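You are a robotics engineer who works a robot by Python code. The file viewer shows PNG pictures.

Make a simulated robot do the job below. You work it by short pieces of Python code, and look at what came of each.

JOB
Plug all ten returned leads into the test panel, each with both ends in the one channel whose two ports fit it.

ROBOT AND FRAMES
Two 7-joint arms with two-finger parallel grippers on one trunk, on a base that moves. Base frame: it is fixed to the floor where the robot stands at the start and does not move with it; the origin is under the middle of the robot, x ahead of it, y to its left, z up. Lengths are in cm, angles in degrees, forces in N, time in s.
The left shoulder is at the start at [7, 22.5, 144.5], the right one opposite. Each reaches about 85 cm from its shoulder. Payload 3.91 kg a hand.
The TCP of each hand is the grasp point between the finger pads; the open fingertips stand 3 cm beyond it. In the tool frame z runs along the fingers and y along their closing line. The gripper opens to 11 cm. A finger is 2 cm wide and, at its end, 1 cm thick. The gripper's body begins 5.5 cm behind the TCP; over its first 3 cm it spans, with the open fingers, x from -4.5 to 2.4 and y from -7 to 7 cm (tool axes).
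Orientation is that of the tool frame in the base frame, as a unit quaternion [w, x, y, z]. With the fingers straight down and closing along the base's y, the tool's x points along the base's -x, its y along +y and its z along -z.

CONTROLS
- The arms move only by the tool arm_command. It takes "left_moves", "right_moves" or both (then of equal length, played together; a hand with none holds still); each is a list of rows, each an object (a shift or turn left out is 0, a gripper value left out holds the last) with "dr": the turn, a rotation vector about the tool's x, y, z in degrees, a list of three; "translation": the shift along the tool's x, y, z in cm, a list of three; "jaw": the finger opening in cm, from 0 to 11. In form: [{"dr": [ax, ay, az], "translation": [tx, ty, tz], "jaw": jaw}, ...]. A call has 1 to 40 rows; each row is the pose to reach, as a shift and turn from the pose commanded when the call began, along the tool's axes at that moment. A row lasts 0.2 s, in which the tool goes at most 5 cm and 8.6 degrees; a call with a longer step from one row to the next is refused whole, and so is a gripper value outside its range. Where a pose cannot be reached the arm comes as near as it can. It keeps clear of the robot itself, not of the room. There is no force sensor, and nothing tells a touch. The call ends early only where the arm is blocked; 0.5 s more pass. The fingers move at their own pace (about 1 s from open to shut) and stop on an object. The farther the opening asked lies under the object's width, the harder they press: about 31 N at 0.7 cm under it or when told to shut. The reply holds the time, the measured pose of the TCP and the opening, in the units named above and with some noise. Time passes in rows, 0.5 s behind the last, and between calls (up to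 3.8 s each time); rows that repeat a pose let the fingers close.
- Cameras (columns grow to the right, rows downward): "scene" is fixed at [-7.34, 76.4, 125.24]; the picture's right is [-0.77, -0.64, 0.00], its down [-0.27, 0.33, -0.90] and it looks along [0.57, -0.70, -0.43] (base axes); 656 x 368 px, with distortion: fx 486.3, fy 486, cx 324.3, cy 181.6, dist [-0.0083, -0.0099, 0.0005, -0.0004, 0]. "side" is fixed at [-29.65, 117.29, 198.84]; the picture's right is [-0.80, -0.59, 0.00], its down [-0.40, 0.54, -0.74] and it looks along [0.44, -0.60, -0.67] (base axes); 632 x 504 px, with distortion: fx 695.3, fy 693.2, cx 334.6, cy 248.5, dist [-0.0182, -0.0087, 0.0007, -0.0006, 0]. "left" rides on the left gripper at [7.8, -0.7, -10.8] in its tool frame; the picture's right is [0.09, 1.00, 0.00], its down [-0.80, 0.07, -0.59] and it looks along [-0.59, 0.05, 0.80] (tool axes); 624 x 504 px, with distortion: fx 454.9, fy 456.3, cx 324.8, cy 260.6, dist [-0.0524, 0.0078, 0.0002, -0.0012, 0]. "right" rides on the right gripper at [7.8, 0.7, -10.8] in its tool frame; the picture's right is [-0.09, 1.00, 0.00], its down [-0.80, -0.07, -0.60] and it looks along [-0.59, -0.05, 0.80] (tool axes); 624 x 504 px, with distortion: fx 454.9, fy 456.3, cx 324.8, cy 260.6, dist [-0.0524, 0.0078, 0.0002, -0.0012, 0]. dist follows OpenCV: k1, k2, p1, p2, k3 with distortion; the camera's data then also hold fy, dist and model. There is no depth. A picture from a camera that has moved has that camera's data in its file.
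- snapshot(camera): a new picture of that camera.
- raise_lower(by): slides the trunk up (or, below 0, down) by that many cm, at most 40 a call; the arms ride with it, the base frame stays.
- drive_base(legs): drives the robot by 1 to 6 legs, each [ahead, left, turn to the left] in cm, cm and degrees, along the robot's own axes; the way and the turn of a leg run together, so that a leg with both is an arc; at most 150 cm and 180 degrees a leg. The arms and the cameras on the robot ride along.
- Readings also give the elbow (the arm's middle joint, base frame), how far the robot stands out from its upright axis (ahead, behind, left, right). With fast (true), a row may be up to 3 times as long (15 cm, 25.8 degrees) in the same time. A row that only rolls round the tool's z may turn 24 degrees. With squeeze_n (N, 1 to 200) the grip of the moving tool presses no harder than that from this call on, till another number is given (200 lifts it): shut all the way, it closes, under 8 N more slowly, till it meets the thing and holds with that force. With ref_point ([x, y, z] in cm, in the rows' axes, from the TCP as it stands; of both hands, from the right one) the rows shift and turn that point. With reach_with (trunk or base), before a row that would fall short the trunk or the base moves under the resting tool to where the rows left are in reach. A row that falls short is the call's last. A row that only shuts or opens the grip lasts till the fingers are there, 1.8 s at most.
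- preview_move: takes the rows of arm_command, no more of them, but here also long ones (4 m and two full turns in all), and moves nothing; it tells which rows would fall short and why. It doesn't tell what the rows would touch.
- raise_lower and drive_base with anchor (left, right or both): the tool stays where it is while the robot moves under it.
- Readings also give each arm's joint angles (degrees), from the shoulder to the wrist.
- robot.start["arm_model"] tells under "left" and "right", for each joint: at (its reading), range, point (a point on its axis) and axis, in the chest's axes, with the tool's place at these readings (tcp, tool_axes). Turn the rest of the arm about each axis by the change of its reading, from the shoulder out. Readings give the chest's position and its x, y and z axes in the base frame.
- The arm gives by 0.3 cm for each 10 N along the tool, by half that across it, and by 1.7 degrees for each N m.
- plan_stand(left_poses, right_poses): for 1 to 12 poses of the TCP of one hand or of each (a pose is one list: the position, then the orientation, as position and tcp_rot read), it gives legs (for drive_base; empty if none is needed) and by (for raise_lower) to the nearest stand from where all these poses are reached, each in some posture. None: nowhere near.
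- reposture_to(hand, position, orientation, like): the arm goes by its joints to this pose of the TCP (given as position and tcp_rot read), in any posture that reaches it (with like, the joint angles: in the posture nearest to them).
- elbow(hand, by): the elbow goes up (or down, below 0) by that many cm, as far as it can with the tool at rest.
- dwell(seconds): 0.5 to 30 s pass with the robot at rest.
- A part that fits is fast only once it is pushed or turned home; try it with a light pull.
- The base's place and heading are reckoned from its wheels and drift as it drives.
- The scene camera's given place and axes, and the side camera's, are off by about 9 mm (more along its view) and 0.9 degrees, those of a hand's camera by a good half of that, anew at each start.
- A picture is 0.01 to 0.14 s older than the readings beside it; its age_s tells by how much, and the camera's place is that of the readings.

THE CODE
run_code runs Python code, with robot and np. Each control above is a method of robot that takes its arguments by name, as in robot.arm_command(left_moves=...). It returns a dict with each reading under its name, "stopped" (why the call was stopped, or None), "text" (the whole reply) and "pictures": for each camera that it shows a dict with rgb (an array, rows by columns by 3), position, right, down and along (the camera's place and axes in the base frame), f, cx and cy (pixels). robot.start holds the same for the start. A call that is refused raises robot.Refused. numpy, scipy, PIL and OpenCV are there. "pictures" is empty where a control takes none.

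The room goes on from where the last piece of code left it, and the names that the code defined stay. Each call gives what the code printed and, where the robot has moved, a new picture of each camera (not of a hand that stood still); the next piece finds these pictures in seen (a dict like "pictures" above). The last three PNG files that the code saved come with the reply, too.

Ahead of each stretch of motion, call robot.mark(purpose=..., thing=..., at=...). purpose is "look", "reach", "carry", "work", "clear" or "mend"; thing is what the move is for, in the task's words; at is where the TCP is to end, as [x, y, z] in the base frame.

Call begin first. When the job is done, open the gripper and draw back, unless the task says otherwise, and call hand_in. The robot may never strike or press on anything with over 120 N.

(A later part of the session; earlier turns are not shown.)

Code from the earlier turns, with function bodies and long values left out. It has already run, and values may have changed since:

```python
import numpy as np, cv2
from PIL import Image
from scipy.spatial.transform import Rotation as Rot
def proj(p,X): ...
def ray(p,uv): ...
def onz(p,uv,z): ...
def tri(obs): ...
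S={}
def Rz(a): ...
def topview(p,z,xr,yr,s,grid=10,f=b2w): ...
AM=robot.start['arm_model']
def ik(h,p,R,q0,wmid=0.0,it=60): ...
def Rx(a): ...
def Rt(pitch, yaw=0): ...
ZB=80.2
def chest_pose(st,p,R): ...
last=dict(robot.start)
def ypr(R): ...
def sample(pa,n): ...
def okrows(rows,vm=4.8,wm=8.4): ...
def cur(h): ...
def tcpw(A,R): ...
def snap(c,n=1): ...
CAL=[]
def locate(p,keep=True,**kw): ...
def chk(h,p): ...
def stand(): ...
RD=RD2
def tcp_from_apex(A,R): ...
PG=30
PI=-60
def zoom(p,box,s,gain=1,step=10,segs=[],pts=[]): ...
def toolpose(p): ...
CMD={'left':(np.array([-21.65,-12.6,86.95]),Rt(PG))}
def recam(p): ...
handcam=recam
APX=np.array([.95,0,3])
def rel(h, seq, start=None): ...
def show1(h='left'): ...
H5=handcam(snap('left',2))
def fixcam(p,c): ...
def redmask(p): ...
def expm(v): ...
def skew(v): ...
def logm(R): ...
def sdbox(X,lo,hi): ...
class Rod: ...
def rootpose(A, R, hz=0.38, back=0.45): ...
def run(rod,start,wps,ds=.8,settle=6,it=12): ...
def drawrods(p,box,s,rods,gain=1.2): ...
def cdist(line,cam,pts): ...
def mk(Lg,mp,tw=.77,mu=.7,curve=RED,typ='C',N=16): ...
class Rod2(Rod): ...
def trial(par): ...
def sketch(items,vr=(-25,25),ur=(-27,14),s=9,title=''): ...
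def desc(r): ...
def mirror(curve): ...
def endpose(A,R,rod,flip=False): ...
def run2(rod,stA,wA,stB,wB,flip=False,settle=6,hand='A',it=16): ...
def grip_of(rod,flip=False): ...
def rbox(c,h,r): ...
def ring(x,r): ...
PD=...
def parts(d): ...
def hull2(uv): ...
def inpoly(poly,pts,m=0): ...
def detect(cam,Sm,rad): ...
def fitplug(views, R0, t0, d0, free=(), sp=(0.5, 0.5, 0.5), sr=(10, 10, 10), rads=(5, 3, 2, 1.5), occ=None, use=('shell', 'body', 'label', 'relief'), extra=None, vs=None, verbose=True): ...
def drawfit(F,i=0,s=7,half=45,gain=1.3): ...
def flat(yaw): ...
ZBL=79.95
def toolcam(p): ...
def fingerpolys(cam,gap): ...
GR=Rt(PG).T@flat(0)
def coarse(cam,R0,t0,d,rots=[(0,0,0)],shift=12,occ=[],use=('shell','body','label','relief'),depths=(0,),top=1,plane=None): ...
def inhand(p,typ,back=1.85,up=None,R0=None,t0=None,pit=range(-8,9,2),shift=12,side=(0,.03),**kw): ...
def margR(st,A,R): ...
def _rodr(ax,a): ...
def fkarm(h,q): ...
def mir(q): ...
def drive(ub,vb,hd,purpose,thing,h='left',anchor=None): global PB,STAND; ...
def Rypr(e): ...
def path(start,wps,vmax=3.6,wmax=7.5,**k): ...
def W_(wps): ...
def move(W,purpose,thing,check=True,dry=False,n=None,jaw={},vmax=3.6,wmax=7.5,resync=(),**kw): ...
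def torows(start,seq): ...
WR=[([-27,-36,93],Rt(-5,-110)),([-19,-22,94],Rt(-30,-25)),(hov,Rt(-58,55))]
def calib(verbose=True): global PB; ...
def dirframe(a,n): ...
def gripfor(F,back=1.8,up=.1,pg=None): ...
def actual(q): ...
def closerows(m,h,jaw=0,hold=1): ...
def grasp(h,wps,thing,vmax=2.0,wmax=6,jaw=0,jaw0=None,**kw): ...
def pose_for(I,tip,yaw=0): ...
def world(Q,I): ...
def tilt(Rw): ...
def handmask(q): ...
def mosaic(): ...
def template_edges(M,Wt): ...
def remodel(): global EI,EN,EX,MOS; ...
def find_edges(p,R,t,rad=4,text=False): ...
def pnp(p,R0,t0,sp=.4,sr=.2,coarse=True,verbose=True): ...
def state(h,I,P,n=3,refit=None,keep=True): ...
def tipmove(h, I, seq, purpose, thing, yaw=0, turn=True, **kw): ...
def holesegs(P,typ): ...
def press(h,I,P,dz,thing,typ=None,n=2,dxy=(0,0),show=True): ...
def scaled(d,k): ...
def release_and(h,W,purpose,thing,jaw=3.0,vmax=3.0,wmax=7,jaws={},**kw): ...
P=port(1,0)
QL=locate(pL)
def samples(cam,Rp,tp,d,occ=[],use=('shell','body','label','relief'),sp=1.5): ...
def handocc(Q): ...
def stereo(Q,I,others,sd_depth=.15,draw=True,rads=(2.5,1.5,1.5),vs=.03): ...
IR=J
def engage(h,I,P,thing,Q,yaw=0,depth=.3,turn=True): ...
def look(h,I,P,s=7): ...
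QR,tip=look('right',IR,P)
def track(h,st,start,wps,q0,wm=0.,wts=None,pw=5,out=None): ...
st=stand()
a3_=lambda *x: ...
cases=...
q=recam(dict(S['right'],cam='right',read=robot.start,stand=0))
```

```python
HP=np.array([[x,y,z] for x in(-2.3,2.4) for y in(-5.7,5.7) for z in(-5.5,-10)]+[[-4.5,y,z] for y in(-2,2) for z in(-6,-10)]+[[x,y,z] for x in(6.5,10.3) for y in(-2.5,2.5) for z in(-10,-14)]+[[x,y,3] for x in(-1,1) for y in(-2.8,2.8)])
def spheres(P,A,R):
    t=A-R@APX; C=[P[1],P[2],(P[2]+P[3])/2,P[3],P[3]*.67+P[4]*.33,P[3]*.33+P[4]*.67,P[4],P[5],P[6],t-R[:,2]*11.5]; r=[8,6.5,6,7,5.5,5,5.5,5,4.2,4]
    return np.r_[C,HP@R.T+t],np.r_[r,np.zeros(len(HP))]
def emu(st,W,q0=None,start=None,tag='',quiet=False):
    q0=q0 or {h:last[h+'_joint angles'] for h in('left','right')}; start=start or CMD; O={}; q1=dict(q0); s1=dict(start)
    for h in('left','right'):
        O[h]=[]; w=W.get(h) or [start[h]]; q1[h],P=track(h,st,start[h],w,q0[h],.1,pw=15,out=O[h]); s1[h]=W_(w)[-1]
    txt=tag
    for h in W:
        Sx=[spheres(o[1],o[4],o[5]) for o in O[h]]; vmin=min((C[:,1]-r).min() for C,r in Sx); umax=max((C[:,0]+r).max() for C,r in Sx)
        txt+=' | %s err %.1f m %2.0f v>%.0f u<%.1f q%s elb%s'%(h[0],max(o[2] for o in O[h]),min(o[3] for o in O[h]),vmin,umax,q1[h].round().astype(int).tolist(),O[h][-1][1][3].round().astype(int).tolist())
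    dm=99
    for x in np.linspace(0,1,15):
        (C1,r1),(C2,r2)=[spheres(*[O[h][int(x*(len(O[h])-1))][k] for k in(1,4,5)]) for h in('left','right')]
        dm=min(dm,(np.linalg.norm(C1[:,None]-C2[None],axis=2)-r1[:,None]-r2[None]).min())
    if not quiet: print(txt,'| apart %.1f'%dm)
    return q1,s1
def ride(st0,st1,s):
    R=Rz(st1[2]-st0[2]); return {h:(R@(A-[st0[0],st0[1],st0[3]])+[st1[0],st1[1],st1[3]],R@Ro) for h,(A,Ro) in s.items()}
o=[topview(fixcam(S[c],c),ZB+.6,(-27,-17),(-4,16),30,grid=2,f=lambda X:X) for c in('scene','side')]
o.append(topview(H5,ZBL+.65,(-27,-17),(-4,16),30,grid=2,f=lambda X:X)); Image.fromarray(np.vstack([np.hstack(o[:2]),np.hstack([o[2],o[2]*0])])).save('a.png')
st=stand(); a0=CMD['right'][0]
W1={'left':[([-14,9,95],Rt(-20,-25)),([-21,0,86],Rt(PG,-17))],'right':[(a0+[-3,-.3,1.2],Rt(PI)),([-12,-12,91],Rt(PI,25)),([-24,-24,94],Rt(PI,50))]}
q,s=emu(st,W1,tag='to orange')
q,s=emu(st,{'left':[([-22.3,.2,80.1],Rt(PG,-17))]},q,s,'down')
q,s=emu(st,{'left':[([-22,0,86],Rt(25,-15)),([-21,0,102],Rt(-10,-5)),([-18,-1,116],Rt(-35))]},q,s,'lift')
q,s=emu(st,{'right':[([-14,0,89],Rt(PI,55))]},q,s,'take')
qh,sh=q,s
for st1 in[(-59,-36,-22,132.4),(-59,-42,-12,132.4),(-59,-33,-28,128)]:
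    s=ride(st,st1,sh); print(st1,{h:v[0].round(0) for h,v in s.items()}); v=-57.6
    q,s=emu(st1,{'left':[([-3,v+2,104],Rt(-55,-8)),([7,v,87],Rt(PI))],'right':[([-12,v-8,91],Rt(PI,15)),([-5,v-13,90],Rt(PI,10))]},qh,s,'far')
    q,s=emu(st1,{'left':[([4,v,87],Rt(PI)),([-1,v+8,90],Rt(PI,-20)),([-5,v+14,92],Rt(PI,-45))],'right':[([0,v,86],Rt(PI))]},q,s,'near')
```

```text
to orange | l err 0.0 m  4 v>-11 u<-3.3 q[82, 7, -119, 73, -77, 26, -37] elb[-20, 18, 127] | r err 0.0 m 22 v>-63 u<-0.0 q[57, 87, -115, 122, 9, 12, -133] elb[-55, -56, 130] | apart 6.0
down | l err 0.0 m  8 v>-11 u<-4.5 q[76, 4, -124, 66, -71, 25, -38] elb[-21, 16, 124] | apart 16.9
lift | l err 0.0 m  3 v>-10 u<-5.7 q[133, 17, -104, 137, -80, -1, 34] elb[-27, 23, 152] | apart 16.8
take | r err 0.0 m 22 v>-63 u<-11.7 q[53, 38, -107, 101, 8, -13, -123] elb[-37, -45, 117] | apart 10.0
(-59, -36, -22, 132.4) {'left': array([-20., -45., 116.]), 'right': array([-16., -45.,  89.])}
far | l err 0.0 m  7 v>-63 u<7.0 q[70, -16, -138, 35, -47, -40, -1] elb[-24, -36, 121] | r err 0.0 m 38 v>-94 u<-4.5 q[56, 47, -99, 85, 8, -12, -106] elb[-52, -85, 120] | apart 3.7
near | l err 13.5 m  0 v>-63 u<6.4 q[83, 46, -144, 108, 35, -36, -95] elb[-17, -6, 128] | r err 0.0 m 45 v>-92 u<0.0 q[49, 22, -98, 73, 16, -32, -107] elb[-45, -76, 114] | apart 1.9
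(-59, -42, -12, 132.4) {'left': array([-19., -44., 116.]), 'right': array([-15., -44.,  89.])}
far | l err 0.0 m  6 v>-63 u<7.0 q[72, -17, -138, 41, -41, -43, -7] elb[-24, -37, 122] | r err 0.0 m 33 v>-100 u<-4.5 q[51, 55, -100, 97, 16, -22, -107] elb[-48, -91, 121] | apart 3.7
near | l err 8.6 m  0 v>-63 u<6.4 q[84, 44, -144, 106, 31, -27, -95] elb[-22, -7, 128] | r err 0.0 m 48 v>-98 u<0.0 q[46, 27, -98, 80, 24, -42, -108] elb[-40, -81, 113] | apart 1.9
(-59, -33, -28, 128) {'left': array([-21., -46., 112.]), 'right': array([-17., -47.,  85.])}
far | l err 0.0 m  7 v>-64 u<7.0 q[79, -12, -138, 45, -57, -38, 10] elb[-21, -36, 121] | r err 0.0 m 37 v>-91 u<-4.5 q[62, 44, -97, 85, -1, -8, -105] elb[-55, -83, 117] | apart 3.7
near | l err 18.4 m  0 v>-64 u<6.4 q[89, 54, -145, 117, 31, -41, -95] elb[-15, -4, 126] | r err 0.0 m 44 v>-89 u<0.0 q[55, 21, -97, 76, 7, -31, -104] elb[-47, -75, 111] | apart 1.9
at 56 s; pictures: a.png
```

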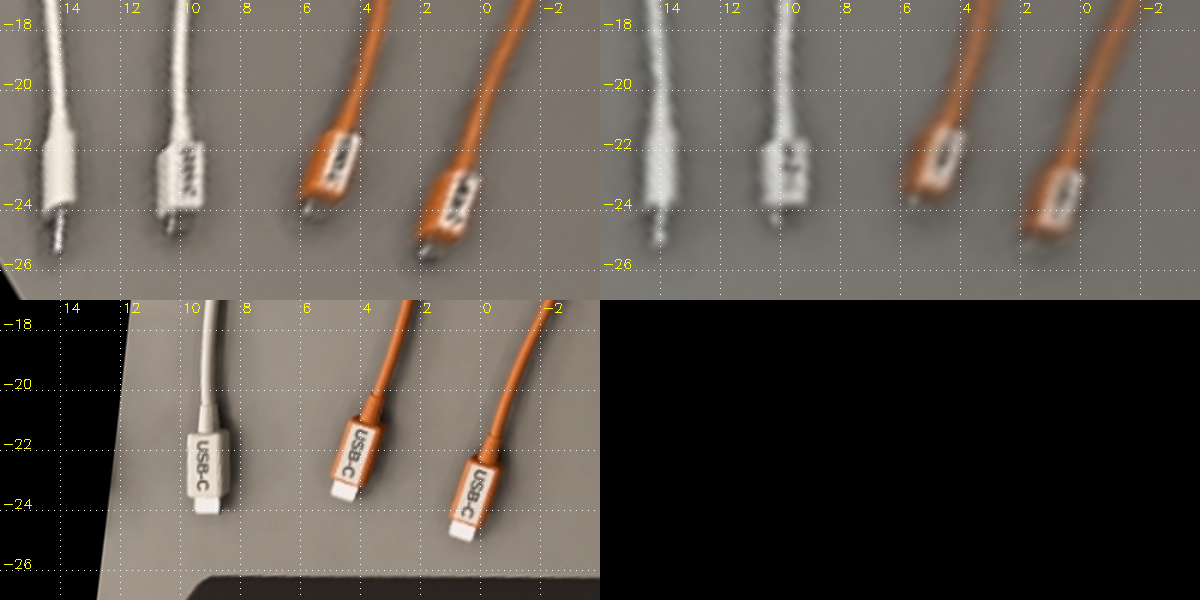

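```python
def swiv(h,st,pose,q,by):
    p,Rr=chest_pose(st,tcp_from_apex(*pose),pose[1]); q=np.array(q,float); z0=fkarm(h,q)[2][3][2]; lo,hi=np.array(AM[h]['range']).T
    for i in range(200):
        t,R_,P,Ax=fkarm(h,q)
        if (P[3][2]-z0)*np.sign(by)>=abs(by): break
        nv=np.linalg.svd(np.vstack([np.cross(Ax,t-P).T,20*Ax.T]))[2][-1]; dz=fkarm(h,q+nv*.5)[2][3][2]-P[3][2]
        if abs(dz)<.003: break
        q2,e,m,_=ik(h,p,Rr,q+2*nv*np.sign(dz*by),0)
        if m<3 and m<np.minimum(q-lo,hi-q).min(): break
        q=q2
    return q
for by in(-9,-12):
  q2=dict(qh); q2['right']=swiv('right',st,sh['right'],qh['right'],by); print(by,q2['right'].round(0))
  for st1 in[(-59,-38,-18,132.4),(-59,-44,-12,132.4),(-59,-48,-8,132.4)]:
    s=ride(st,st1,sh); print(st1); v=-57.6
    q,s=emu(st1,{'left':[([-3,v+2,104],Rt(-55,-8)),([7,v,87],Rt(PI))],'right':[([-12,v-8,91],Rt(PI,10)),([-4,v-13,90],Rt(PI,0))]},q2,s,'  far')
    q,s=emu(st1,{'left':[([4,v,87],Rt(PI)),([-4,v+9,92],Rt(-50,-10)),([-10,v+18,96],Rt(-30,-15))],'right':[([0,v,86],Rt(PI))]},q,s,'  near')
```

```text
-9 [  16.   35.  -59.  101.  -16.  -14. -148.]
(-59, -38, -18, 132.4)
  far | l err 0.0 m  6 v>-63 u<7.0 q[70, -17, -138, 36, -45, -41, -4] elb[-24, -36, 122] | r err 0.0 m 24 v>-90 u<-4.0 q[17, 38, -47, 91, 1, -25, -134] elb[-57, -81, 109] | apart 2.6
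  near | l err 0.0 m  6 v>-63 u<6.4 q[102, 33, -127, 121, -56, -35, -5] elb[-17, -12, 137] | r err 0.0 m 29 v>-87 u<0.0 q[22, 18, -59, 76, 15, -28, -143] elb[-51, -72, 106] | apart 1.2
(-59, -44, -12, 132.4)
  far | l err 0.0 m  7 v>-63 u<7.0 q[74, -14, -139, 47, -41, -44, -4] elb[-23, -37, 123] | r err 0.0 m 24 v>-96 u<-4.0 q[11, 39, -48, 97, 11, -31, -137] elb[-55, -86, 109] | apart 2.6
  near | l err 0.0 m  9 v>-63 u<6.4 q[108, 36, -135, 123, -46, -34, -16] elb[-21, -13, 139] | r err 0.0 m 26 v>-93 u<0.0 q[20, 17, -60, 79, 25, -32, -145] elb[-48, -77, 105] | apart 1.2
(-59, -48, -8, 132.4)
  far | l err 0.0 m  7 v>-63 u<7.0 q[76, -12, -139, 53, -37, -46, -7] elb[-23, -38, 124] | r err 0.0 m 24 v>-99 u<-4.0 q[9, 38, -49, 100, 19, -34, -140] elb[-53, -89, 108] | apart 2.6
  near | l err 0.0 m  7 v>-63 u<6.4 q[110, 38, -138, 123, -40, -32, -24] elb[-24, -13, 140] | r err 0.0 m 25 v>-96 u<0.0 q[19, 15, -62, 79, 31, -34, -147] elb[-46, -79, 105] | apart 1.2
-12 [   4.   26.  -42.  100.  -27.  -17. -159.]
(-59, -38, -18, 132.4)
  far | l err 0.0 m  6 v>-63 u<7.0 q[70, -17, -138, 36, -45, -41, -4] elb[-24, -36, 122] | r err 0.0 m 13 v>-86 u<-4.0 q[9, 29, -32, 91, -4, -25, -146] elb[-59, -76, 106] | apart 2.6
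  near | l err 0.0 m  6 v>-63 u<6.4 q[102, 33, -127, 121, -56, -35, -5] elb[-17, -12, 137] | r err 0.0 m 19 v>-83 u<0.0 q[16, 13, -49, 77, 13, -26, -153] elb[-52, -70, 104] | apart 1.2
(-59, -44, -12, 132.4)
  far | l err 0.0 m  7 v>-63 u<7.0 q[74, -14, -139, 47, -41, -44, -4] elb[-23, -37, 123] | r err 0.0 m 13 v>-91 u<-4.0 q[3, 30, -34, 97, 7, -30, -149] elb[-57, -82, 106] | apart 2.6
  near | l err 0.0 m  9 v>-63 u<6.4 q[108, 36, -135, 123, -46, -34, -16] elb[-21, -13, 139] | r err 0.0 m 17 v>-88 u<0.0 q[14, 13, -51, 79, 23, -29, -154] elb[-50, -74, 104] | apart 1.2
(-59, -48, -8, 132.4)
  far | l err 0.0 m  7 v>-63 u<7.0 q[76, -12, -139, 53, -37, -46, -7] elb[-23, -38, 124] | r err 0.0 m 13 v>-94 u<-4.0 q[0, 30, -36, 100, 15, -32, -151] elb[-56, -85, 106] | apart 2.6
  near | l err 0.0 m  7 v>-63 u<6.4 q[110, 38, -138, 123, -40, -32, -24] elb[-24, -13, 140] | r err 0.0 m 16 v>-92 u<0.0 q[14, 12, -54, 79, 30, -31, -155] elb[-48, -77, 104] | apart 1.2
at 56 s; pictures: none, as the robot has not moved
```

```python
for by in(0,-7):
  q2=dict(qh)
  if by: q2['right']=swiv('right',st,sh['right'],qh['right'],by)
  for st1 in[(-59,-32,-30,132.4),(-59,-30,-40,132.4),(-59,-36,-40,132.4),(-59,-36,-32,132.4),(-59,-28,-35,126)]:
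    s=ride(st,st1,sh); print(by,st1,{h:v[0].round(0) for h,v in s.items()}); v=-57.6
    q,s=emu(st1,{'left':[([-5,v+3,104],Rt(-55,-12)),([7,v,87],Rt(PI))],'right':[([-14,v-8,91],Rt(PI,10)),([-5,v-13,90],Rt(PI,0))]},q2,s,'  far')
    q,s=emu(st1,{'left':[([4,v,87],Rt(PI)),([-4,v+10,92],Rt(-50,-10)),([-10,v+18,96],Rt(-30,-15))],'right':[([0,v,86],Rt(PI))]},q,s,'  near')
```

```text
0 (-59, -32, -30, 132.4) {'left': array([-21., -47., 116.]), 'right': array([-17., -47.,  89.])}
  far | l err 0.0 m  7 v>-63 u<7.0 q[70, -13, -137, 32, -51, -39, 3] elb[-23, -36, 121] | r err 0.0 m 40 v>-89 u<-5.0 q[56, 36, -96, 78, 6, -17, -105] elb[-54, -79, 118] | apart 2.5
  near | l err 0.0 m 10 v>-64 u<6.4 q[100, 37, -124, 122, -65, -37, 6] elb[-12, -14, 136] | r err 0.0 m 38 v>-86 u<0.0 q[51, 15, -98, 65, 10, -24, -107] elb[-48, -71, 114] | apart 0.4
0 (-59, -30, -40, 132.4) {'left': array([-24., -51., 116.]), 'right': array([-21., -52.,  89.])}
  far | l err 0.0 m  6 v>-64 u<7.0 q[74, -3, -137, 42, -57, -40, 13] elb[-20, -38, 123] | r err 0.0 m 40 v>-85 u<-5.0 q[58, 22, -96, 66, 0, -9, -106] elb[-56, -74, 117] | apart 2.5
  near | l err 0.0 m 11 v>-65 u<6.4 q[100, 47, -126, 126, -69, -40, 12] elb[-10, -15, 135] | r err 0.0 m 25 v>-81 u<0.0 q[52, 2, -98, 51, 5, -16, -108] elb[-50, -66, 114] | apart 0.4
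0 (-59, -36, -40, 132.4) {'left': array([-24., -57., 116.]), 'right': array([-21., -58.,  89.])}
  far | l err 0.0 m  4 v>-65 u<7.0 q[78, 7, -138, 61, -58, -47, 20] elb[-16, -40, 125] | r err 0.0 m 40 v>-90 u<-5.0 q[56, 20, -96, 71, 2, -17, -108] elb[-56, -79, 116] | apart 2.5
  near | l err 0.0 m 10 v>-65 u<6.4 q[105, 61, -134, 134, -63, -45, 1] elb[-11, -13, 135] | r err 0.0 m 21 v>-86 u<0.0 q[50, -2, -99, 53, 8, -22, -110] elb[-49, -70, 113] | apart 0.4
0 (-59, -36, -32, 132.4) {'left': array([-22., -52., 116.]), 'right': array([-18., -53.,  89.])}
  far | l err 0.0 m  6 v>-64 u<7.0 q[76, -3, -138, 51, -54, -44, 12] elb[-19, -38, 124] | r err 0.0 m 40 v>-92 u<-5.0 q[55, 31, -96, 79, 6, -21, -107] elb[-54, -82, 117] | apart 2.5
  near | l err 0.0 m 10 v>-65 u<6.4 q[104, 47, -131, 129, -61, -40, 2] elb[-13, -14, 137] | r err 0.0 m 32 v>-89 u<0.0 q[50, 9, -98, 63, 11, -27, -108] elb[-47, -73, 113] | apart 0.4
0 (-59, -28, -35, 126) {'left': array([-23., -46., 110.]), 'right': array([-19., -47.,  83.])}
  far | l err 0.0 m  7 v>-64 u<7.0 q[81, -11, -138, 42, -61, -34, 12] elb[-21, -35, 120] | r err 0.0 m 38 v>-86 u<-5.0 q[65, 36, -95, 80, -4, -13, -101] elb[-57, -76, 115] | apart 2.5
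  near | l err 0.0 m  8 v>-64 u<6.4 q[110, 37, -121, 125, -74, -26, 16] elb[-12, -13, 134] | r err 0.0 m 40 v>-83 u<0.0 q[59, 17, -97, 71, 1, -24, -103] elb[-50, -70, 111] | apart 0.4
-7 (-59, -32, -30, 132.4) {'left': array([-21., -47., 116.]), 'right': array([-17., -47.,  89.])}
  far | l err 0.0 m  7 v>-63 u<7.0 q[70, -13, -137, 32, -51, -39, 3] elb[-23, -36, 121] | r err 0.0 m 30 v>-85 u<-5.0 q[33, 32, -60, 78, -6, -17, -129] elb[-59, -75, 111] | apart 2.5
  near | l err 0.0 m 10 v>-64 u<6.4 q[100, 37, -124, 122, -65, -37, 6] elb[-12, -14, 136] | r err 0.0 m 35 v>-82 u<0.0 q[34, 12, -68, 65, 6, -21, -135] elb[-52, -67, 108] | apart 0.4
-7 (-59, -30, -40, 132.4) {'left': array([-24., -51., 116.]), 'right': array([-21., -52.,  89.])}
  far | l err 0.0 m  6 v>-64 u<7.0 q[74, -3, -137, 42, -57, -40, 13] elb[-20, -38, 123] | r err 0.0 m 30 v>-80 u<-5.0 q[41, 19, -63, 65, -12, -11, -133] elb[-59, -70, 111] | apart 2.5
  near | l err 0.0 m 11 v>-65 u<6.4 q[100, 47, -126, 126, -69, -40, 12] elb[-10, -15, 135] | r err 0.0 m 24 v>-77 u<0.0 q[39, 1, -71, 52, 0, -15, -137] elb[-53, -63, 109] | apart 0.4
-7 (-59, -36, -40, 132.4) {'left': array([-24., -57., 116.]), 'right': array([-21., -58.,  89.])}
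  far | l err 0.0 m  4 v>-65 u<7.0 q[78, 7, -138, 61, -58, -47, 20] elb[-16, -40, 125] | r err 0.0 m 30 v>-85 u<-5.0 q[37, 17, -65, 71, -7, -18, -135] elb[-59, -75, 110] | apart 2.5
  near | l err 0.0 m 10 v>-65 u<6.4 q[105, 61, -134, 134, -63, -45, 1] elb[-11, -13, 135] | r err 0.0 m 19 v>-81 u<0.0 q[36, -4, -73, 53, 5, -19, -138] elb[-52, -66, 109] | apart 0.4
-7 (-59, -36, -32, 132.4) {'left': array([-22., -52., 116.]), 'right': array([-18., -53.,  89.])}
  far | l err 0.0 m  6 v>-64 u<7.0 q[76, -3, -138, 51, -54, -44, 12] elb[-19, -38, 124] | r err 0.0 m 30 v>-87 u<-5.0 q[33, 27, -62, 80, -4, -21, -132] elb[-59, -77, 110] | apart 2.5
  near | l err 0.0 m 10 v>-65 u<6.4 q[104, 47, -131, 129, -61, -40, 2] elb[-13, -14, 137] | r err 0.0 m 29 v>-84 u<0.0 q[33, 6, -71, 63, 9, -23, -137] elb[-52, -69, 108] | apart 0.4
-7 (-59, -28, -35, 126) {'left': array([-23., -46., 110.]), 'right': array([-19., -47.,  83.])}
  far | l err 0.0 m  7 v>-64 u<7.0 q[81, -11, -138, 42, -61, -34, 12] elb[-21, -35, 120] | r err 0.0 m 30 v>-82 u<-5.0 q[42, 32, -59, 79, -17, -17, -125] elb[-60, -72, 107] | apart 2.5
  near | l err 0.0 m  8 v>-64 u<6.4 q[110, 37, -121, 125, -74, -26, 16] elb[-12, -13, 134] | r err 0.0 m 37 v>-79 u<0.0 q[40, 14, -67, 71, -4, -25, -131] elb[-54, -66, 104] | apart 0.4
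at 56 s; pictures: none, as the robot has not moved
```

```python
def sample_w(pa,n,win):
    k0=int(round(win[0]*n)); k1=max(k0+2,int(round(win[1]*n))); S_=sample(pa,k1-k0); s,fx,fr,R0=pa
    return [(fx(0),R0,0)]*k0+S_+[S_[-1]]*(n-k1)
def plan(W,n=None,jaw={},start={},vmax=3.6,wmax=7.5):
    win=dict(WIN); st={h:start.get(h) or cur(h) for h in W}; pa={h:path(st[h],W[h],vmax,wmax) for h in W}; fr={h:win.get(h,(0,1)) for h in W}
    n=n or int(np.ceil(max((pa[h][0][-1]+1.2)/(fr[h][1]-fr[h][0]) for h in W)))
    while True:
        rows={h:torows(st[h],sample_w(pa[h],n,fr[h])[:n]) for h in W}
        if all(okrows(r) for r in rows.values()): break
        n+=1
    for h,j in jaw.items():
        j,k=j if isinstance(j,tuple) else (j,0)
        rows[h][min(k,n-1)]['jaw']=j
    return {h+'_moves':r for h,r in rows.items()}
WIN={}
s=calib(); CMD['left']=actual(QL); a0=CMD['right'][0]
W1={'left':[([-13,9,93],Rt(-20,-25)),([-20.5,1.5,88],Rt(20,-17)),([-21.8,-.2,83.2],Rt(PG,-17))],'right':[(a0+[-3,-.3,1.2],Rt(PI)),([-10,-12,91],Rt(PI,22)),([-16,-20,92],Rt(PI,40))]}
WIN={'right':(0,.8)}
emu(stand(),W1)
release_and('right',W1,'reach','orange lead, first USB-C plug',jaw=3.2,jaws={'left':(3.0,3)}); WIN={}
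H=handcam(snap('left',3)); Qr=locate(snap('right',2))
```

```text
Traceback (most recent call last):
  File "code74", line 17, in <module>
    s=calib(); CMD['left']=actual(QL); a0=CMD['right'][0]
  File "code50", line 10, in calib
    Rq=np.array([q['R'] for q in V]); tq=np.array([q['position'] for q in V]); sd=np.array([q['sd'] for q in V]); Tt=np.array([t for t,R in TP]); TR_=np.array([R for t,R in TP])
                                                                                  ~~~~~~~~^^^^^^^^^^^^^^^^^^^^^^
ValueError: setting an array element with a sequence. The requested array has an inhomogeneous shape after 1 dimensions. The detected shape was (13,) + inhomogeneous part.
at 56 s; pictures: none, as the robot has not moved
```

```python
for q in CAL: q['sd']=np.r_[q['sd'][:6],0,0]
s=calib(); CMD['left']=actual(QL); a0=CMD['right'][0]
W1={'left':[([-13,9,93],Rt(-20,-25)),([-20.5,1.5,88],Rt(20,-17)),([-21.8,-.2,83.2],Rt(PG,-17))],'right':[(a0+[-3,-.3,1.2],Rt(PI)),([-10,-12,91],Rt(PI,22)),([-16,-20,92],Rt(PI,40))]}
WIN={'right':(0,.8)}
emu(stand(),W1)
release_and('right',W1,'reach','orange lead, first USB-C plug',jaw=3.2,jaws={'left':(3.0,3)}); WIN={}
H=handcam(snap('left',3)); Qr=locate(snap('right',2))
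```

```text
HE L [-0.01 -0.56 -0.49  0.2  -0.11 -0.3 ] R [ 0.14  0.02  0.08 -0.32 -0.05  0.26] finger [0.952 0.078] dz 0.13 stand [-0.03  0.16  0.25] cost 35.6/118
 | l err 0.0 m  4 v>-11 u<-3.3 q[78, 6, -120, 70, -75, 24, -38] elb[-20, 17, 125] | r err 0.0 m 27 v>-61 u<-0.0 q[54, 71, -111, 116, 17, -6, -124] elb[-48, -54, 125] | apart 5.4
left apex [-21.76  -0.21  83.35] ypr [-16.8  29.6   0.1] cmd [-21.8  -0.2  83.2] gap 3.05 q [80, 6, -121, 71, -73, 24, -36] elbow [-20.  17. 126.] t 61.3 zc 132.77
right apex [-16.28 -20.06  92.07] ypr [ 39.6 -60.2   0.4] cmd [-16. -20.  92.] gap 3.18 q [54, 70, -111, 116, 18, -6, -124] elbow [-48. -54. 125.] t 61.3 zc 132.77
pnp right n 166+141/307 rms 0.15 dx [ 0.01  0.05 -0.03  0.03 -0.11  0.03] sd [0.02 0.04 0.03]
at 61 s; pictures: scene, right, left, side
```

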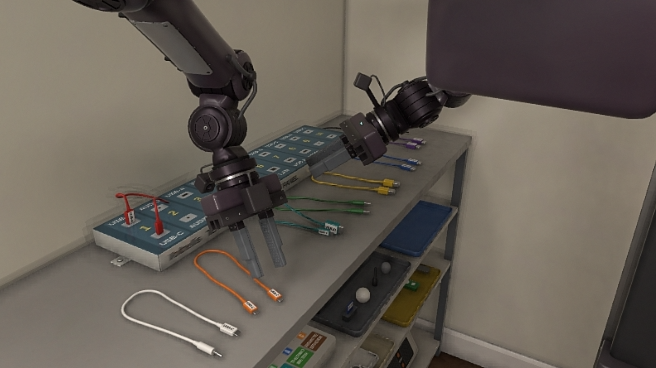

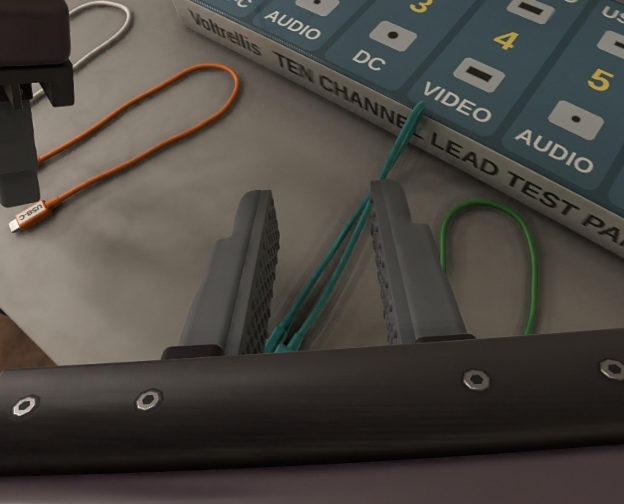

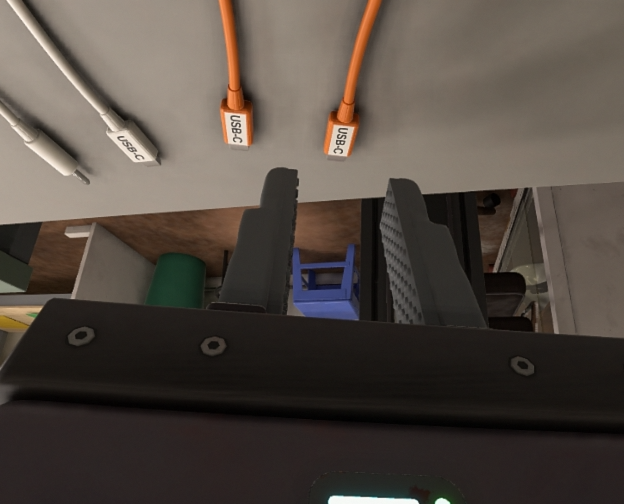

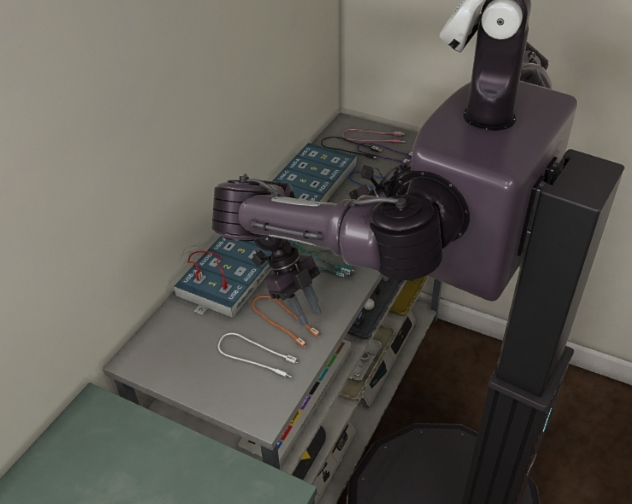

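```python
def benchfit(cam,typ,front_px,rear_px,zb=None,yaws=(-4,0,4),sz=.08,shift=8,**kw):
    d=PD[typ]; zb=ZBL if zb is None else zb; T=d.get('T',d['W']); a,b=onz(cam,[front_px,rear_px],zb+T*.8)
    R0=dirframe(np.r_[(a-b)[:2],0],[0,0,1]); t0=np.r_[((a+b)/2)[:2],zb+T/2]+R0[:,0]*d['L']/2
    s_,R1,t1,rv=coarse(cam,R0,t0,d,[(0,0,y) for y in yaws],shift,plane=np.array([0,0,1.]))
    F=fitplug([cam],R1,t1,d,sr=(1,1,6),rads=(2.5,1.5,1.5),extra=lambda R,t,d:[(t[2]-d.get('T',d['W'])/2-zb)/sz],**kw)
    print('plug front',F['t'].round(2),'bench %.2f'%(F['t'][2]-F['d'].get('T',F['d']['W'])/2),'ypr',ypr(F['R']@flat(0).T@RD).round(1)); return F
F=benchfit(H,'C',(338,156),(344,118),sz=1.); F2=benchfit(H,'C',(237,145),(237,108),sz=1.)
G=benchfit(Qr,'C',(18,222),(48,207),zb=80.1,sz=1.)
Image.fromarray(np.hstack([drawfit(F,0,6,40),drawfit(F2,0,6,40),drawfit(G,0,8,30)])).save('a.png')
print(tri([(H,proj(H,[F['t']])[0]),(Qr,proj(Qr,[G['t']])[0])]))
```

```text
fit n 154 chi 0.38 dx [ 0.17  0.07 -0.15 -0.41 -0.01  1.42] sd [0.07 0.01 0.05 0.57 0.3  0.22] {}
plug front [-24.47   0.71  80.13] bench 79.80 ypr [-18.8   0.    0.4]
fit n 158 chi 0.43 dx [ 0.02  0.   -0.04 -0.62  0.37 -0.78] sd [0.07 0.01 0.05 0.56 0.3  0.23] {}
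plug front [-23.     4.64  80.24] bench 79.91 ypr [-18.9  -0.4   0.6]
fit n 100 chi 0.77 dx [-0.01  0.15  0.11 -1.49  0.39  1.05] sd [0.08 0.17 0.17 0.69 0.82 0.93] {}
plug front [-24.36   0.24  80.54] bench 80.21 ypr [-19.2  -0.4   1.5]
(array([-24.406,   0.688,  80.159]), [array([ 0.3, -0.5]), array([-0.4, -0.1])])
at 61 s; pictures: a.png
```

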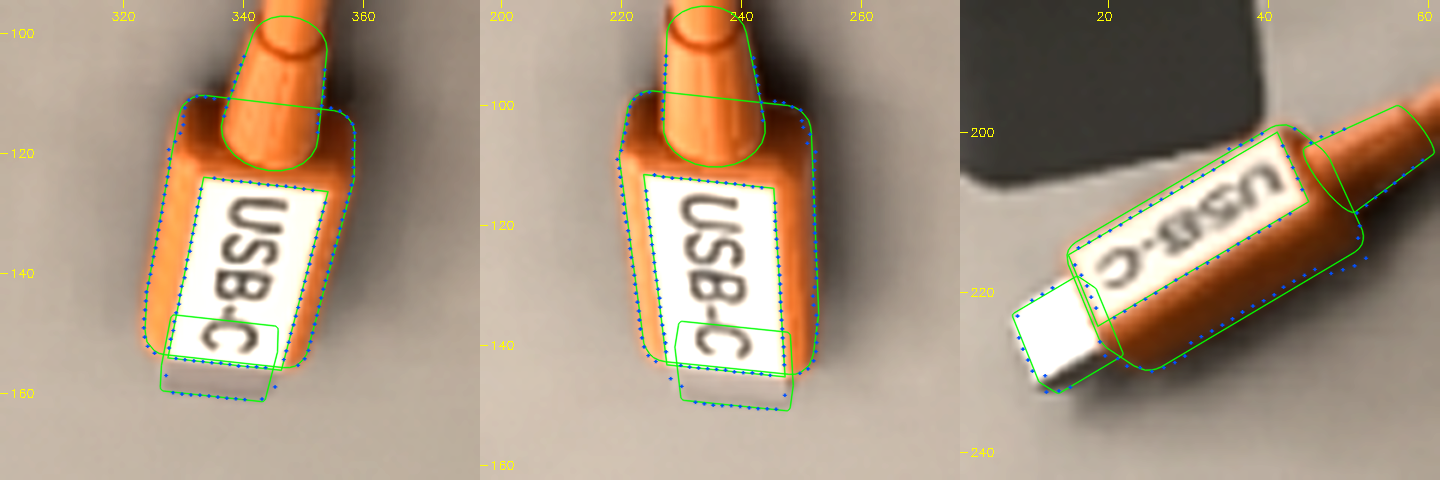

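```python
ZB=ZBL=79.86
def benchgrasp(H,F,thing,back=1.98,clear=.06,pg=PG,roll=0):
    d=F['d']; a=F['R'][:,0]; yaw=np.degrees(np.arctan2(-a[1],-a[0])); A=F['t']-a*back; A[2]=F['t'][2]-d.get('T',d['W'])/2+clear
    R=Rz(yaw)@Rx(roll)@Rt(pg); CMD['left']=actual(H); c=CMD['left'][0]; mid=A+(c-A)*[.15,.15,.45]
    grasp('left',[(mid,R),(A,R)],thing,vmax=1.3)
F=benchfit(H,'C',(338,156),(344,118),sz=.05)
benchgrasp(H,F,'orange lead, first USB-C plug')
pL=snap('left',3); IL=inhand(pL,'C',back=1.98,up=.27); Image.fromarray(drawfit(IL,0,6,40,1.6)).save('a.png')
```

```text
fit n 153 chi 0.39 dx [ 0.02  0.05 -0.03 -0.41  0.09  1.44] sd [0.05 0.01 0.04 0.57 0.27 0.22] {}
plug front [-24.43   0.71  80.16] bench 79.83 ypr [-18.8  -0.1   0.4]
left apex [-22.64  -0.08  79.95] ypr [-18.6  30.1   0.1] cmd [-22.56   0.07  79.89] gap 1.1 q [76, 3, -124, 66, -71, 24, -39] elbow [-21.  16. 124.] t 63.1 zc 132.72
fit n 82 chi 0.49 dx [-0.09 -0.01  0.05 -0.69  0.49  0.05] sd [0.1  0.02 0.06 0.62 0.29 0.29] {}
in hand: front/side/up [ 1.905 -0.01   0.348] rot [-0.69  0.49  0.05] tip [ 2.521 -0.009  0.343] coarse 0.153 (0, 0, 0)
at 63 s; pictures: scene, left, side, a.png
```

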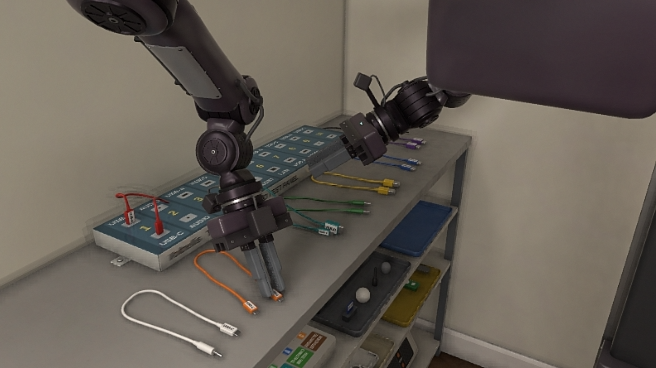

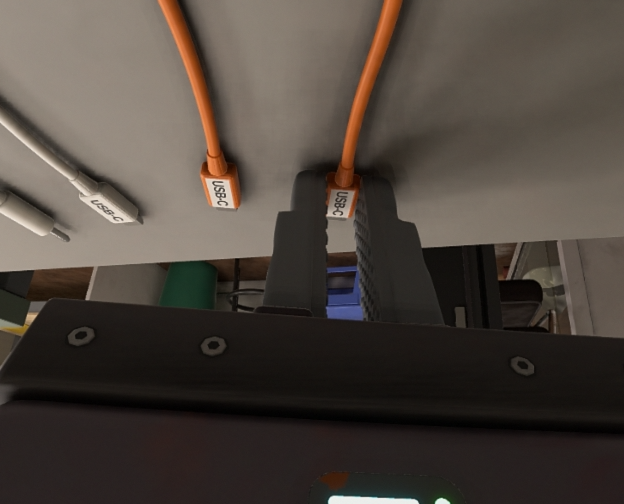

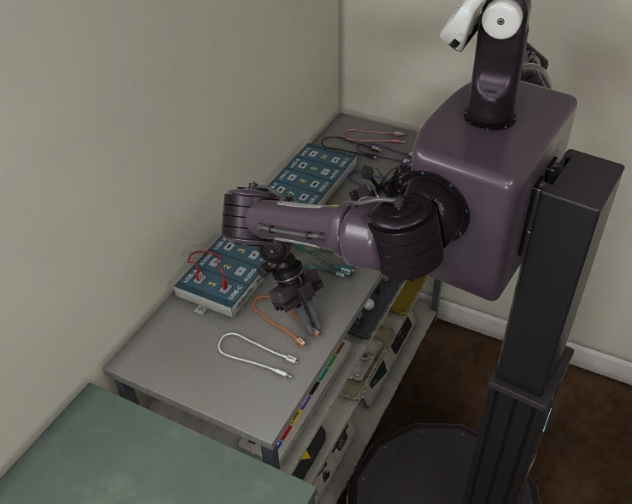

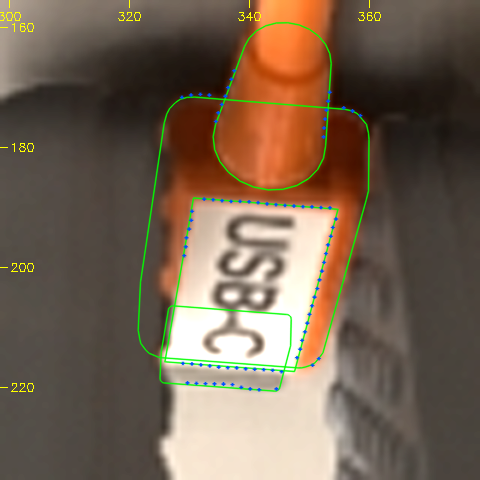

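```python
def inhand(p,typ,back=1.9,up=None,R0=None,t0=None,pit=range(-8,9,2),shift=12,side=(0,.03),upprior=None,**kw):
    cam=toolcam(p); cam['whiteplug']=p.get('whiteplug'); cam['gap']=p['read'][p['cam']+'_finger_gap']; d=PD[typ]; up=d.get('T',d['W'])/2-.06 if up is None else up
    t1=APX+GR@np.array([back,0,up]) if t0 is None else t0; R1=GR if R0 is None else R0; s_=0; rv=None
    if shift: s_,R1,t1,rv=coarse(cam,R1,t1,d,[(0,a,0) for a in pit],shift)
    kw.setdefault('rads',(2.5,1.5,1.5)); kw.setdefault('sr',(1,5,1))
    def ex(R,t,d):
        c=t-R[:,0]*1.4; return [(c[1]-side[0])/side[1]]+([((GR.T@(c-APX))[2]-upprior[0])/upprior[1]] if upprior else [])
    F=fitplug([cam],R1,t1,d,extra=ex,**kw); o=GR.T@(F['t']-APX); tip=F['t']+F['R'][:,0]*F['d']['l']; F['tip']=tip
    print('in hand: front/side/up',o.round(3),'rot',np.degrees(Rot.from_matrix(GR.T@F['R']).as_rotvec()).round(2),'tip',(GR.T@(tip-APX)).round(3),'coarse %.3f'%s_,rv); return F
IL=inhand(pL,'C',back=1.98,upprior=(.27,.04))
a0=CMD['left'][0]
W={'left':[(a0+[.3,0,5],Rt(26,-16)),([-20,-1,101],Rt(-10,-6)),([-16,-2,116.5],Rt(-38))],'right':[([-16.3,-5.7,91],Rt(-58,55))]}
WIN={'right':(.55,1)}; emu(stand(),W)
move(W,'carry','orange lead',vmax=3.0,wmax=6.5); WIN={}
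pR=snap('right',3); QR=locate(pR)
```

```text
fit n 81 chi 0.54 dx [ 0.01  0.   -0.01 -0.55  0.27  0.14] sd [0.06 0.01 0.03 0.64 0.22 0.29] {}
in hand: front/side/up [2.011 0.004 0.289] rot [-0.55  0.27  0.14] tip [2.628 0.005 0.286] coarse 0.153 (0, 0, 0)
 | l err 0.0 m  3 v>-11 u<-6.0 q[132, 15, -106, 134, -80, -5, 32] elb[-27, 22, 152] | r err 0.0 m 29 v>-61 u<-14.0 q[56, 49, -109, 110, 6, -11, -124] elb[-40, -50, 121] | apart 7.6
left apex [-16.04  -1.79 116.45] ypr [ -0.  -37.7   0.1] cmd [-16.   -2.  116.5] gap 1.1 q [141, 13, -111, 135, -72, -1, 34] elbow [-30.  22. 155.] t 66.4 zc 132.39
right apex [-16.37  -5.69  90.91] ypr [ 55.4 -58.2  -0.4] cmd [-16.3  -5.7  91. ] gap 3.18 q [56, 50, -109, 111, 7, -12, -125] elbow [-40. -49. 121.] t 66.4 zc 132.39
pnp right n 66+139/205 rms 0.09 dx [ 0.06  0.06  0.02 -0.07 -0.07 -0.03] sd [0.05 0.06 0.06]
at 67 s; pictures: scene, right, left, side
```

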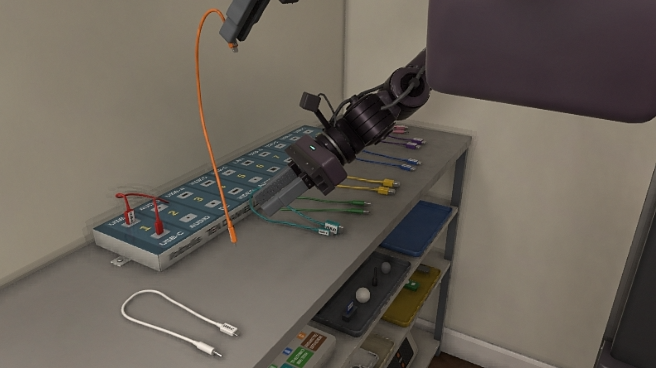

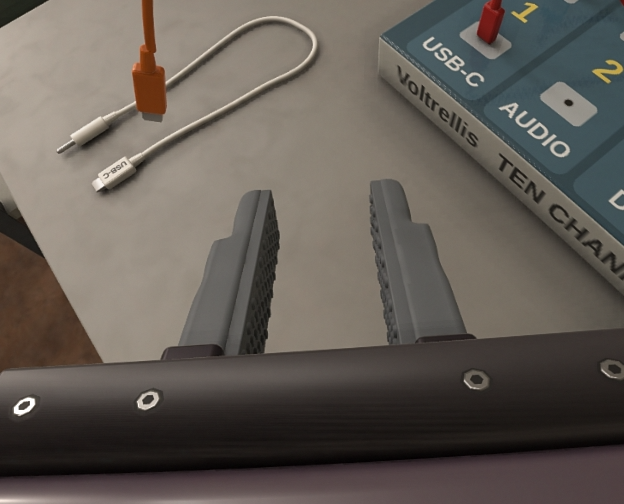

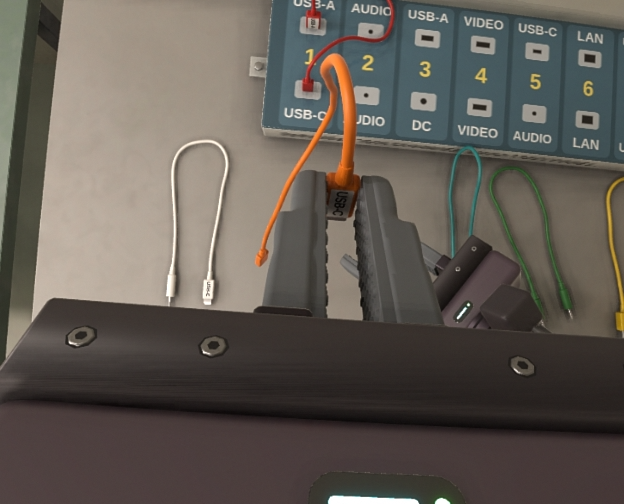

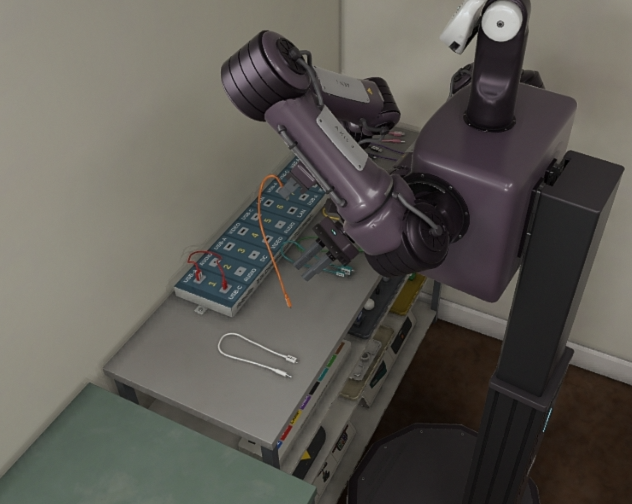

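```python
def fixsnap(c,n=1): 
    q=fixcam(snap(c,n),c); q.pop('_f',None); return q
def hangfit(Q,typ,rear,front,others,spin=range(-60,61,12),**kw):
    # others: (camera, pixel of the body's middle)
    d=PD[typ]; mid=(np.array(rear)+front)/2; c,e=tri([(Q,mid)]+others); rr,rf=ray(Q,[rear,front]); dist=np.linalg.norm(c-Q['position']); best=None
    hz=Q['position']-c; hz[2]=0; hz/=np.linalg.norm(hz); a0=[]
    for tl in np.arange(-30,31,6):   # lean of the plug towards the camera
        n=hz*np.cos(np.radians(tl))+np.array([0,0,1.])*np.sin(np.radians(tl)); X=[Q['position']+r_*((c-Q['position'])@n)/(r_@n) for r_ in(rr,rf)]
        R0=dirframe(X[1]-X[0],n); o=coarse(Q,R0,c+R0[:,0]*d['L']/2,d,[(s,0,z) for s in ([0] if d.get('round') else spin) for z in(-3,0,3)],4)
        if best is None or o[0]>best[0]: best=o
    V=[Q]+[o[0] for o in others]; F=fitplug(V,best[1],best[2],d,vs=.08,sr=(15,8,8),rads=(2.5,2,1.5,1.5),**kw)
    print('tri',c.round(2),e,'coarse %.3f'%best[0],'front',F['ts'][0].round(2),'grip ypr',ypr(gripfor(F)[1]).round(1))
    Image.fromarray(np.hstack([drawfit(F,i,*((6,40) if i==0 else (16,15)),1.4) for i in range(len(V))])).save('a.png'); return F
QL=locate(snap('left',2)); sc_=fixsnap('scene')
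F=hangfit(QR,'Cb',(148,70),(151,109),[(sc_,(232.5,237)),(QL,(261,258))])
```

```text
pnp left n 379+0/379 rms 0.13 dx [-0.1  -0.17  0.03 -0.01 -0.05 -0.03] sd [0.07 0.07 0.05]
fit n 49 chi 0.75 dx [-0.39 -0.13  0.03  0.55  2.18  0.26] sd [0.12 0.09 0.08 1.98 2.29 2.92] {}
tri [-18.7    3.02  89.88] [array([0.2, 3.3]), array([-0. , -0.6]), array([-1.1, -0.6])] coarse 0.040 front [-18.96   3.4   89.41] grip ypr [-31.  -84.3 130.5]
at 71 s; pictures: a.png
```

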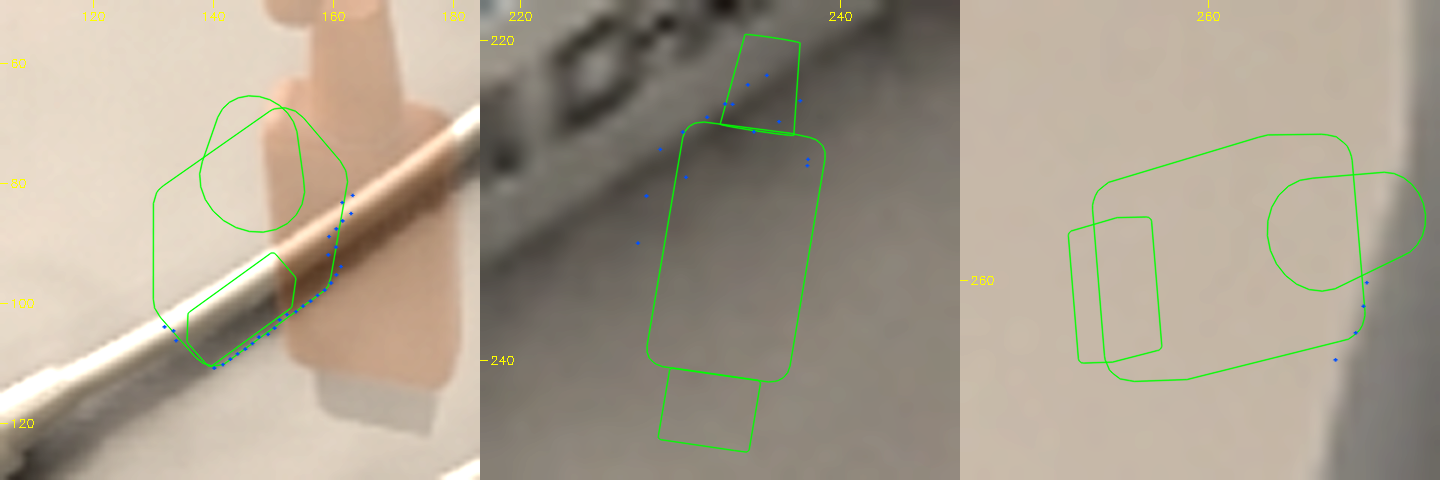

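```python
ps=[snap('right') for i in range(4)]
Image.fromarray(np.hstack([p['rgb'][:260,120:440] for p in ps])).save('a.png')
Image.fromarray(np.hstack([snap('scene')['rgb'][130:330,130:330] for i in range(3)]+[snap('left')['rgb'][130:330,200:400] for i in range(3)])).save('b.png')
```

```text
at 71 s; pictures: a.png, b.png
```

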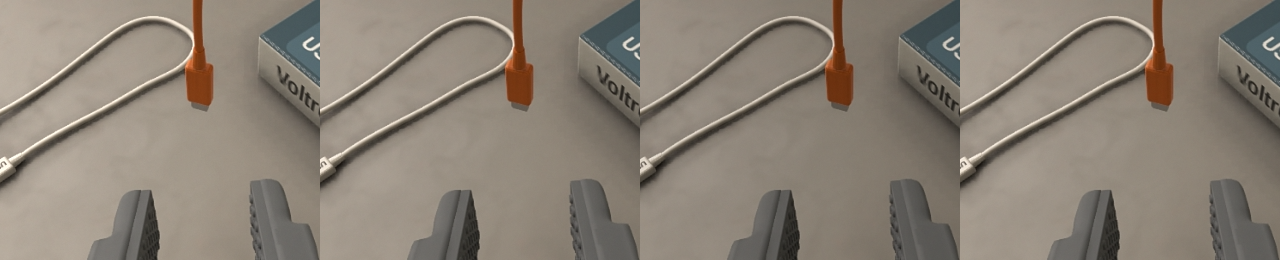

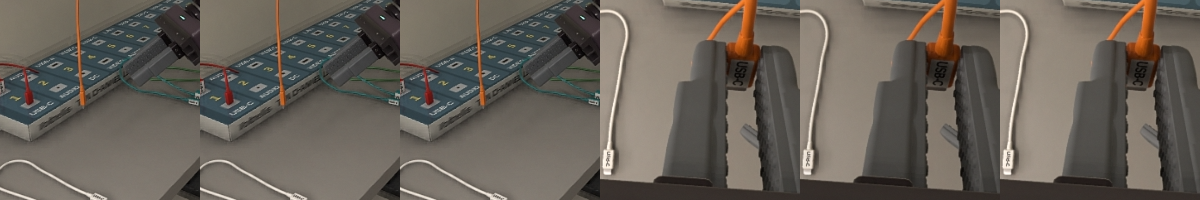

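```python
CAL.pop();CAL.pop()
QR=locate(snap('right',3)); sc_=fixsnap('scene')
F=hangfit(QR,'Cb',(319.5,68),(321,102),[(sc_,(211.5,230))])
```

```text
pnp right n 66+138/204 rms 0.09 dx [ 0.06  0.06  0.02 -0.06 -0.07 -0.03] sd [0.05 0.06 0.06]
fit n 123 chi 0.69 dx [-0.34  0.06  0.21 -1.08  0.   -0.73] sd [0.08 0.08 0.07 2.12 0.72 0.42] {}
tri [-12.07   0.3   87.6 ] [array([-0.4,  1.2]), array([-0.3, -0.2])] coarse 0.148 front [-12.21   0.21  86.92] grip ypr [ 28.8 -58.8   6.2]
at 71 s; pictures: a.png
```

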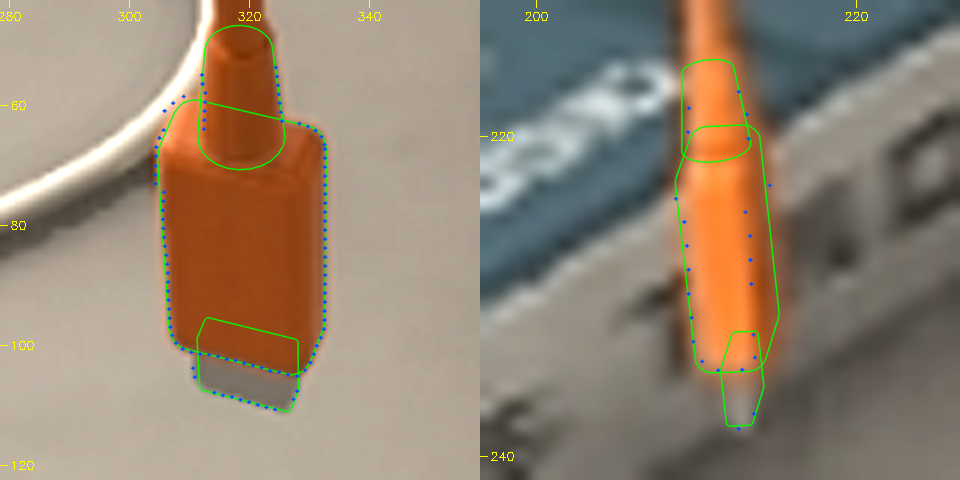

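```python
def around(Q,F,thing,back=2.0,up=.42,jaw=None):
    A,R=gripfor(F,back,up); CMD['right']=actual(Q); n=F['R'][:,2]
    move({'right':[(A+n*2.2+[0,0,.5],R),(A,R)]},'reach',thing,vmax=1.8,wmax=6,jaw={'right':jaw} if jaw else {})
    p=snap('right',2); Q2=locate(p,verbose=False) or handcam(p); A2,R2=actual(Q2); t=A2-R2@APX
    cam=dict(Q2,hands=[handocc(Q2)]); s_,R1,t1,rv=coarse(cam,F['R'],F['ts'][0],F['d'],[(0,0,0)],8)
    G=fitplug([cam],R1,t1,F['d'],sp=(.1,.1,.1),sr=(4,3,3),rads=(2.5,1.5,1.5)); o=GR.T@(R2.T@(G['t']-A2))
    print('moved',(G['t']-F['ts'][0]).round(2),'in tool front/side/up',o.round(2),'rot',np.degrees(Rot.from_matrix(GR.T@R2.T@G['R']).as_rotvec()).round(1))
    Image.fromarray(drawfit(G,0,4,70,1.4)).save('a.png'); CMD['right']=(A2,R2); return Q2,G
Q2,G=around(QR,F,'orange lead, second USB-C plug')
```

```text
right apex [-11.97   0.4   89.04] ypr [ 28.8 -58.4   6.7] cmd [-11.77   0.38  88.91] gap 3.18 q [46, 33, -104, 102, 19, -33, -120] elbow [-37. -42. 114.] t 73.1 zc 132.39
fit n 109 chi 0.62 dx [-0.02  0.03  0.01  1.05  1.09  0.21] sd [0.06 0.01 0.03 1.05 0.42 0.28] {}
moved [ 0.15 -0.15  0.03] in tool front/side/up [1.96 0.24 0.25] rot [1.3 1.4 0.5]
at 73 s; pictures: scene, right, side, a.png
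```

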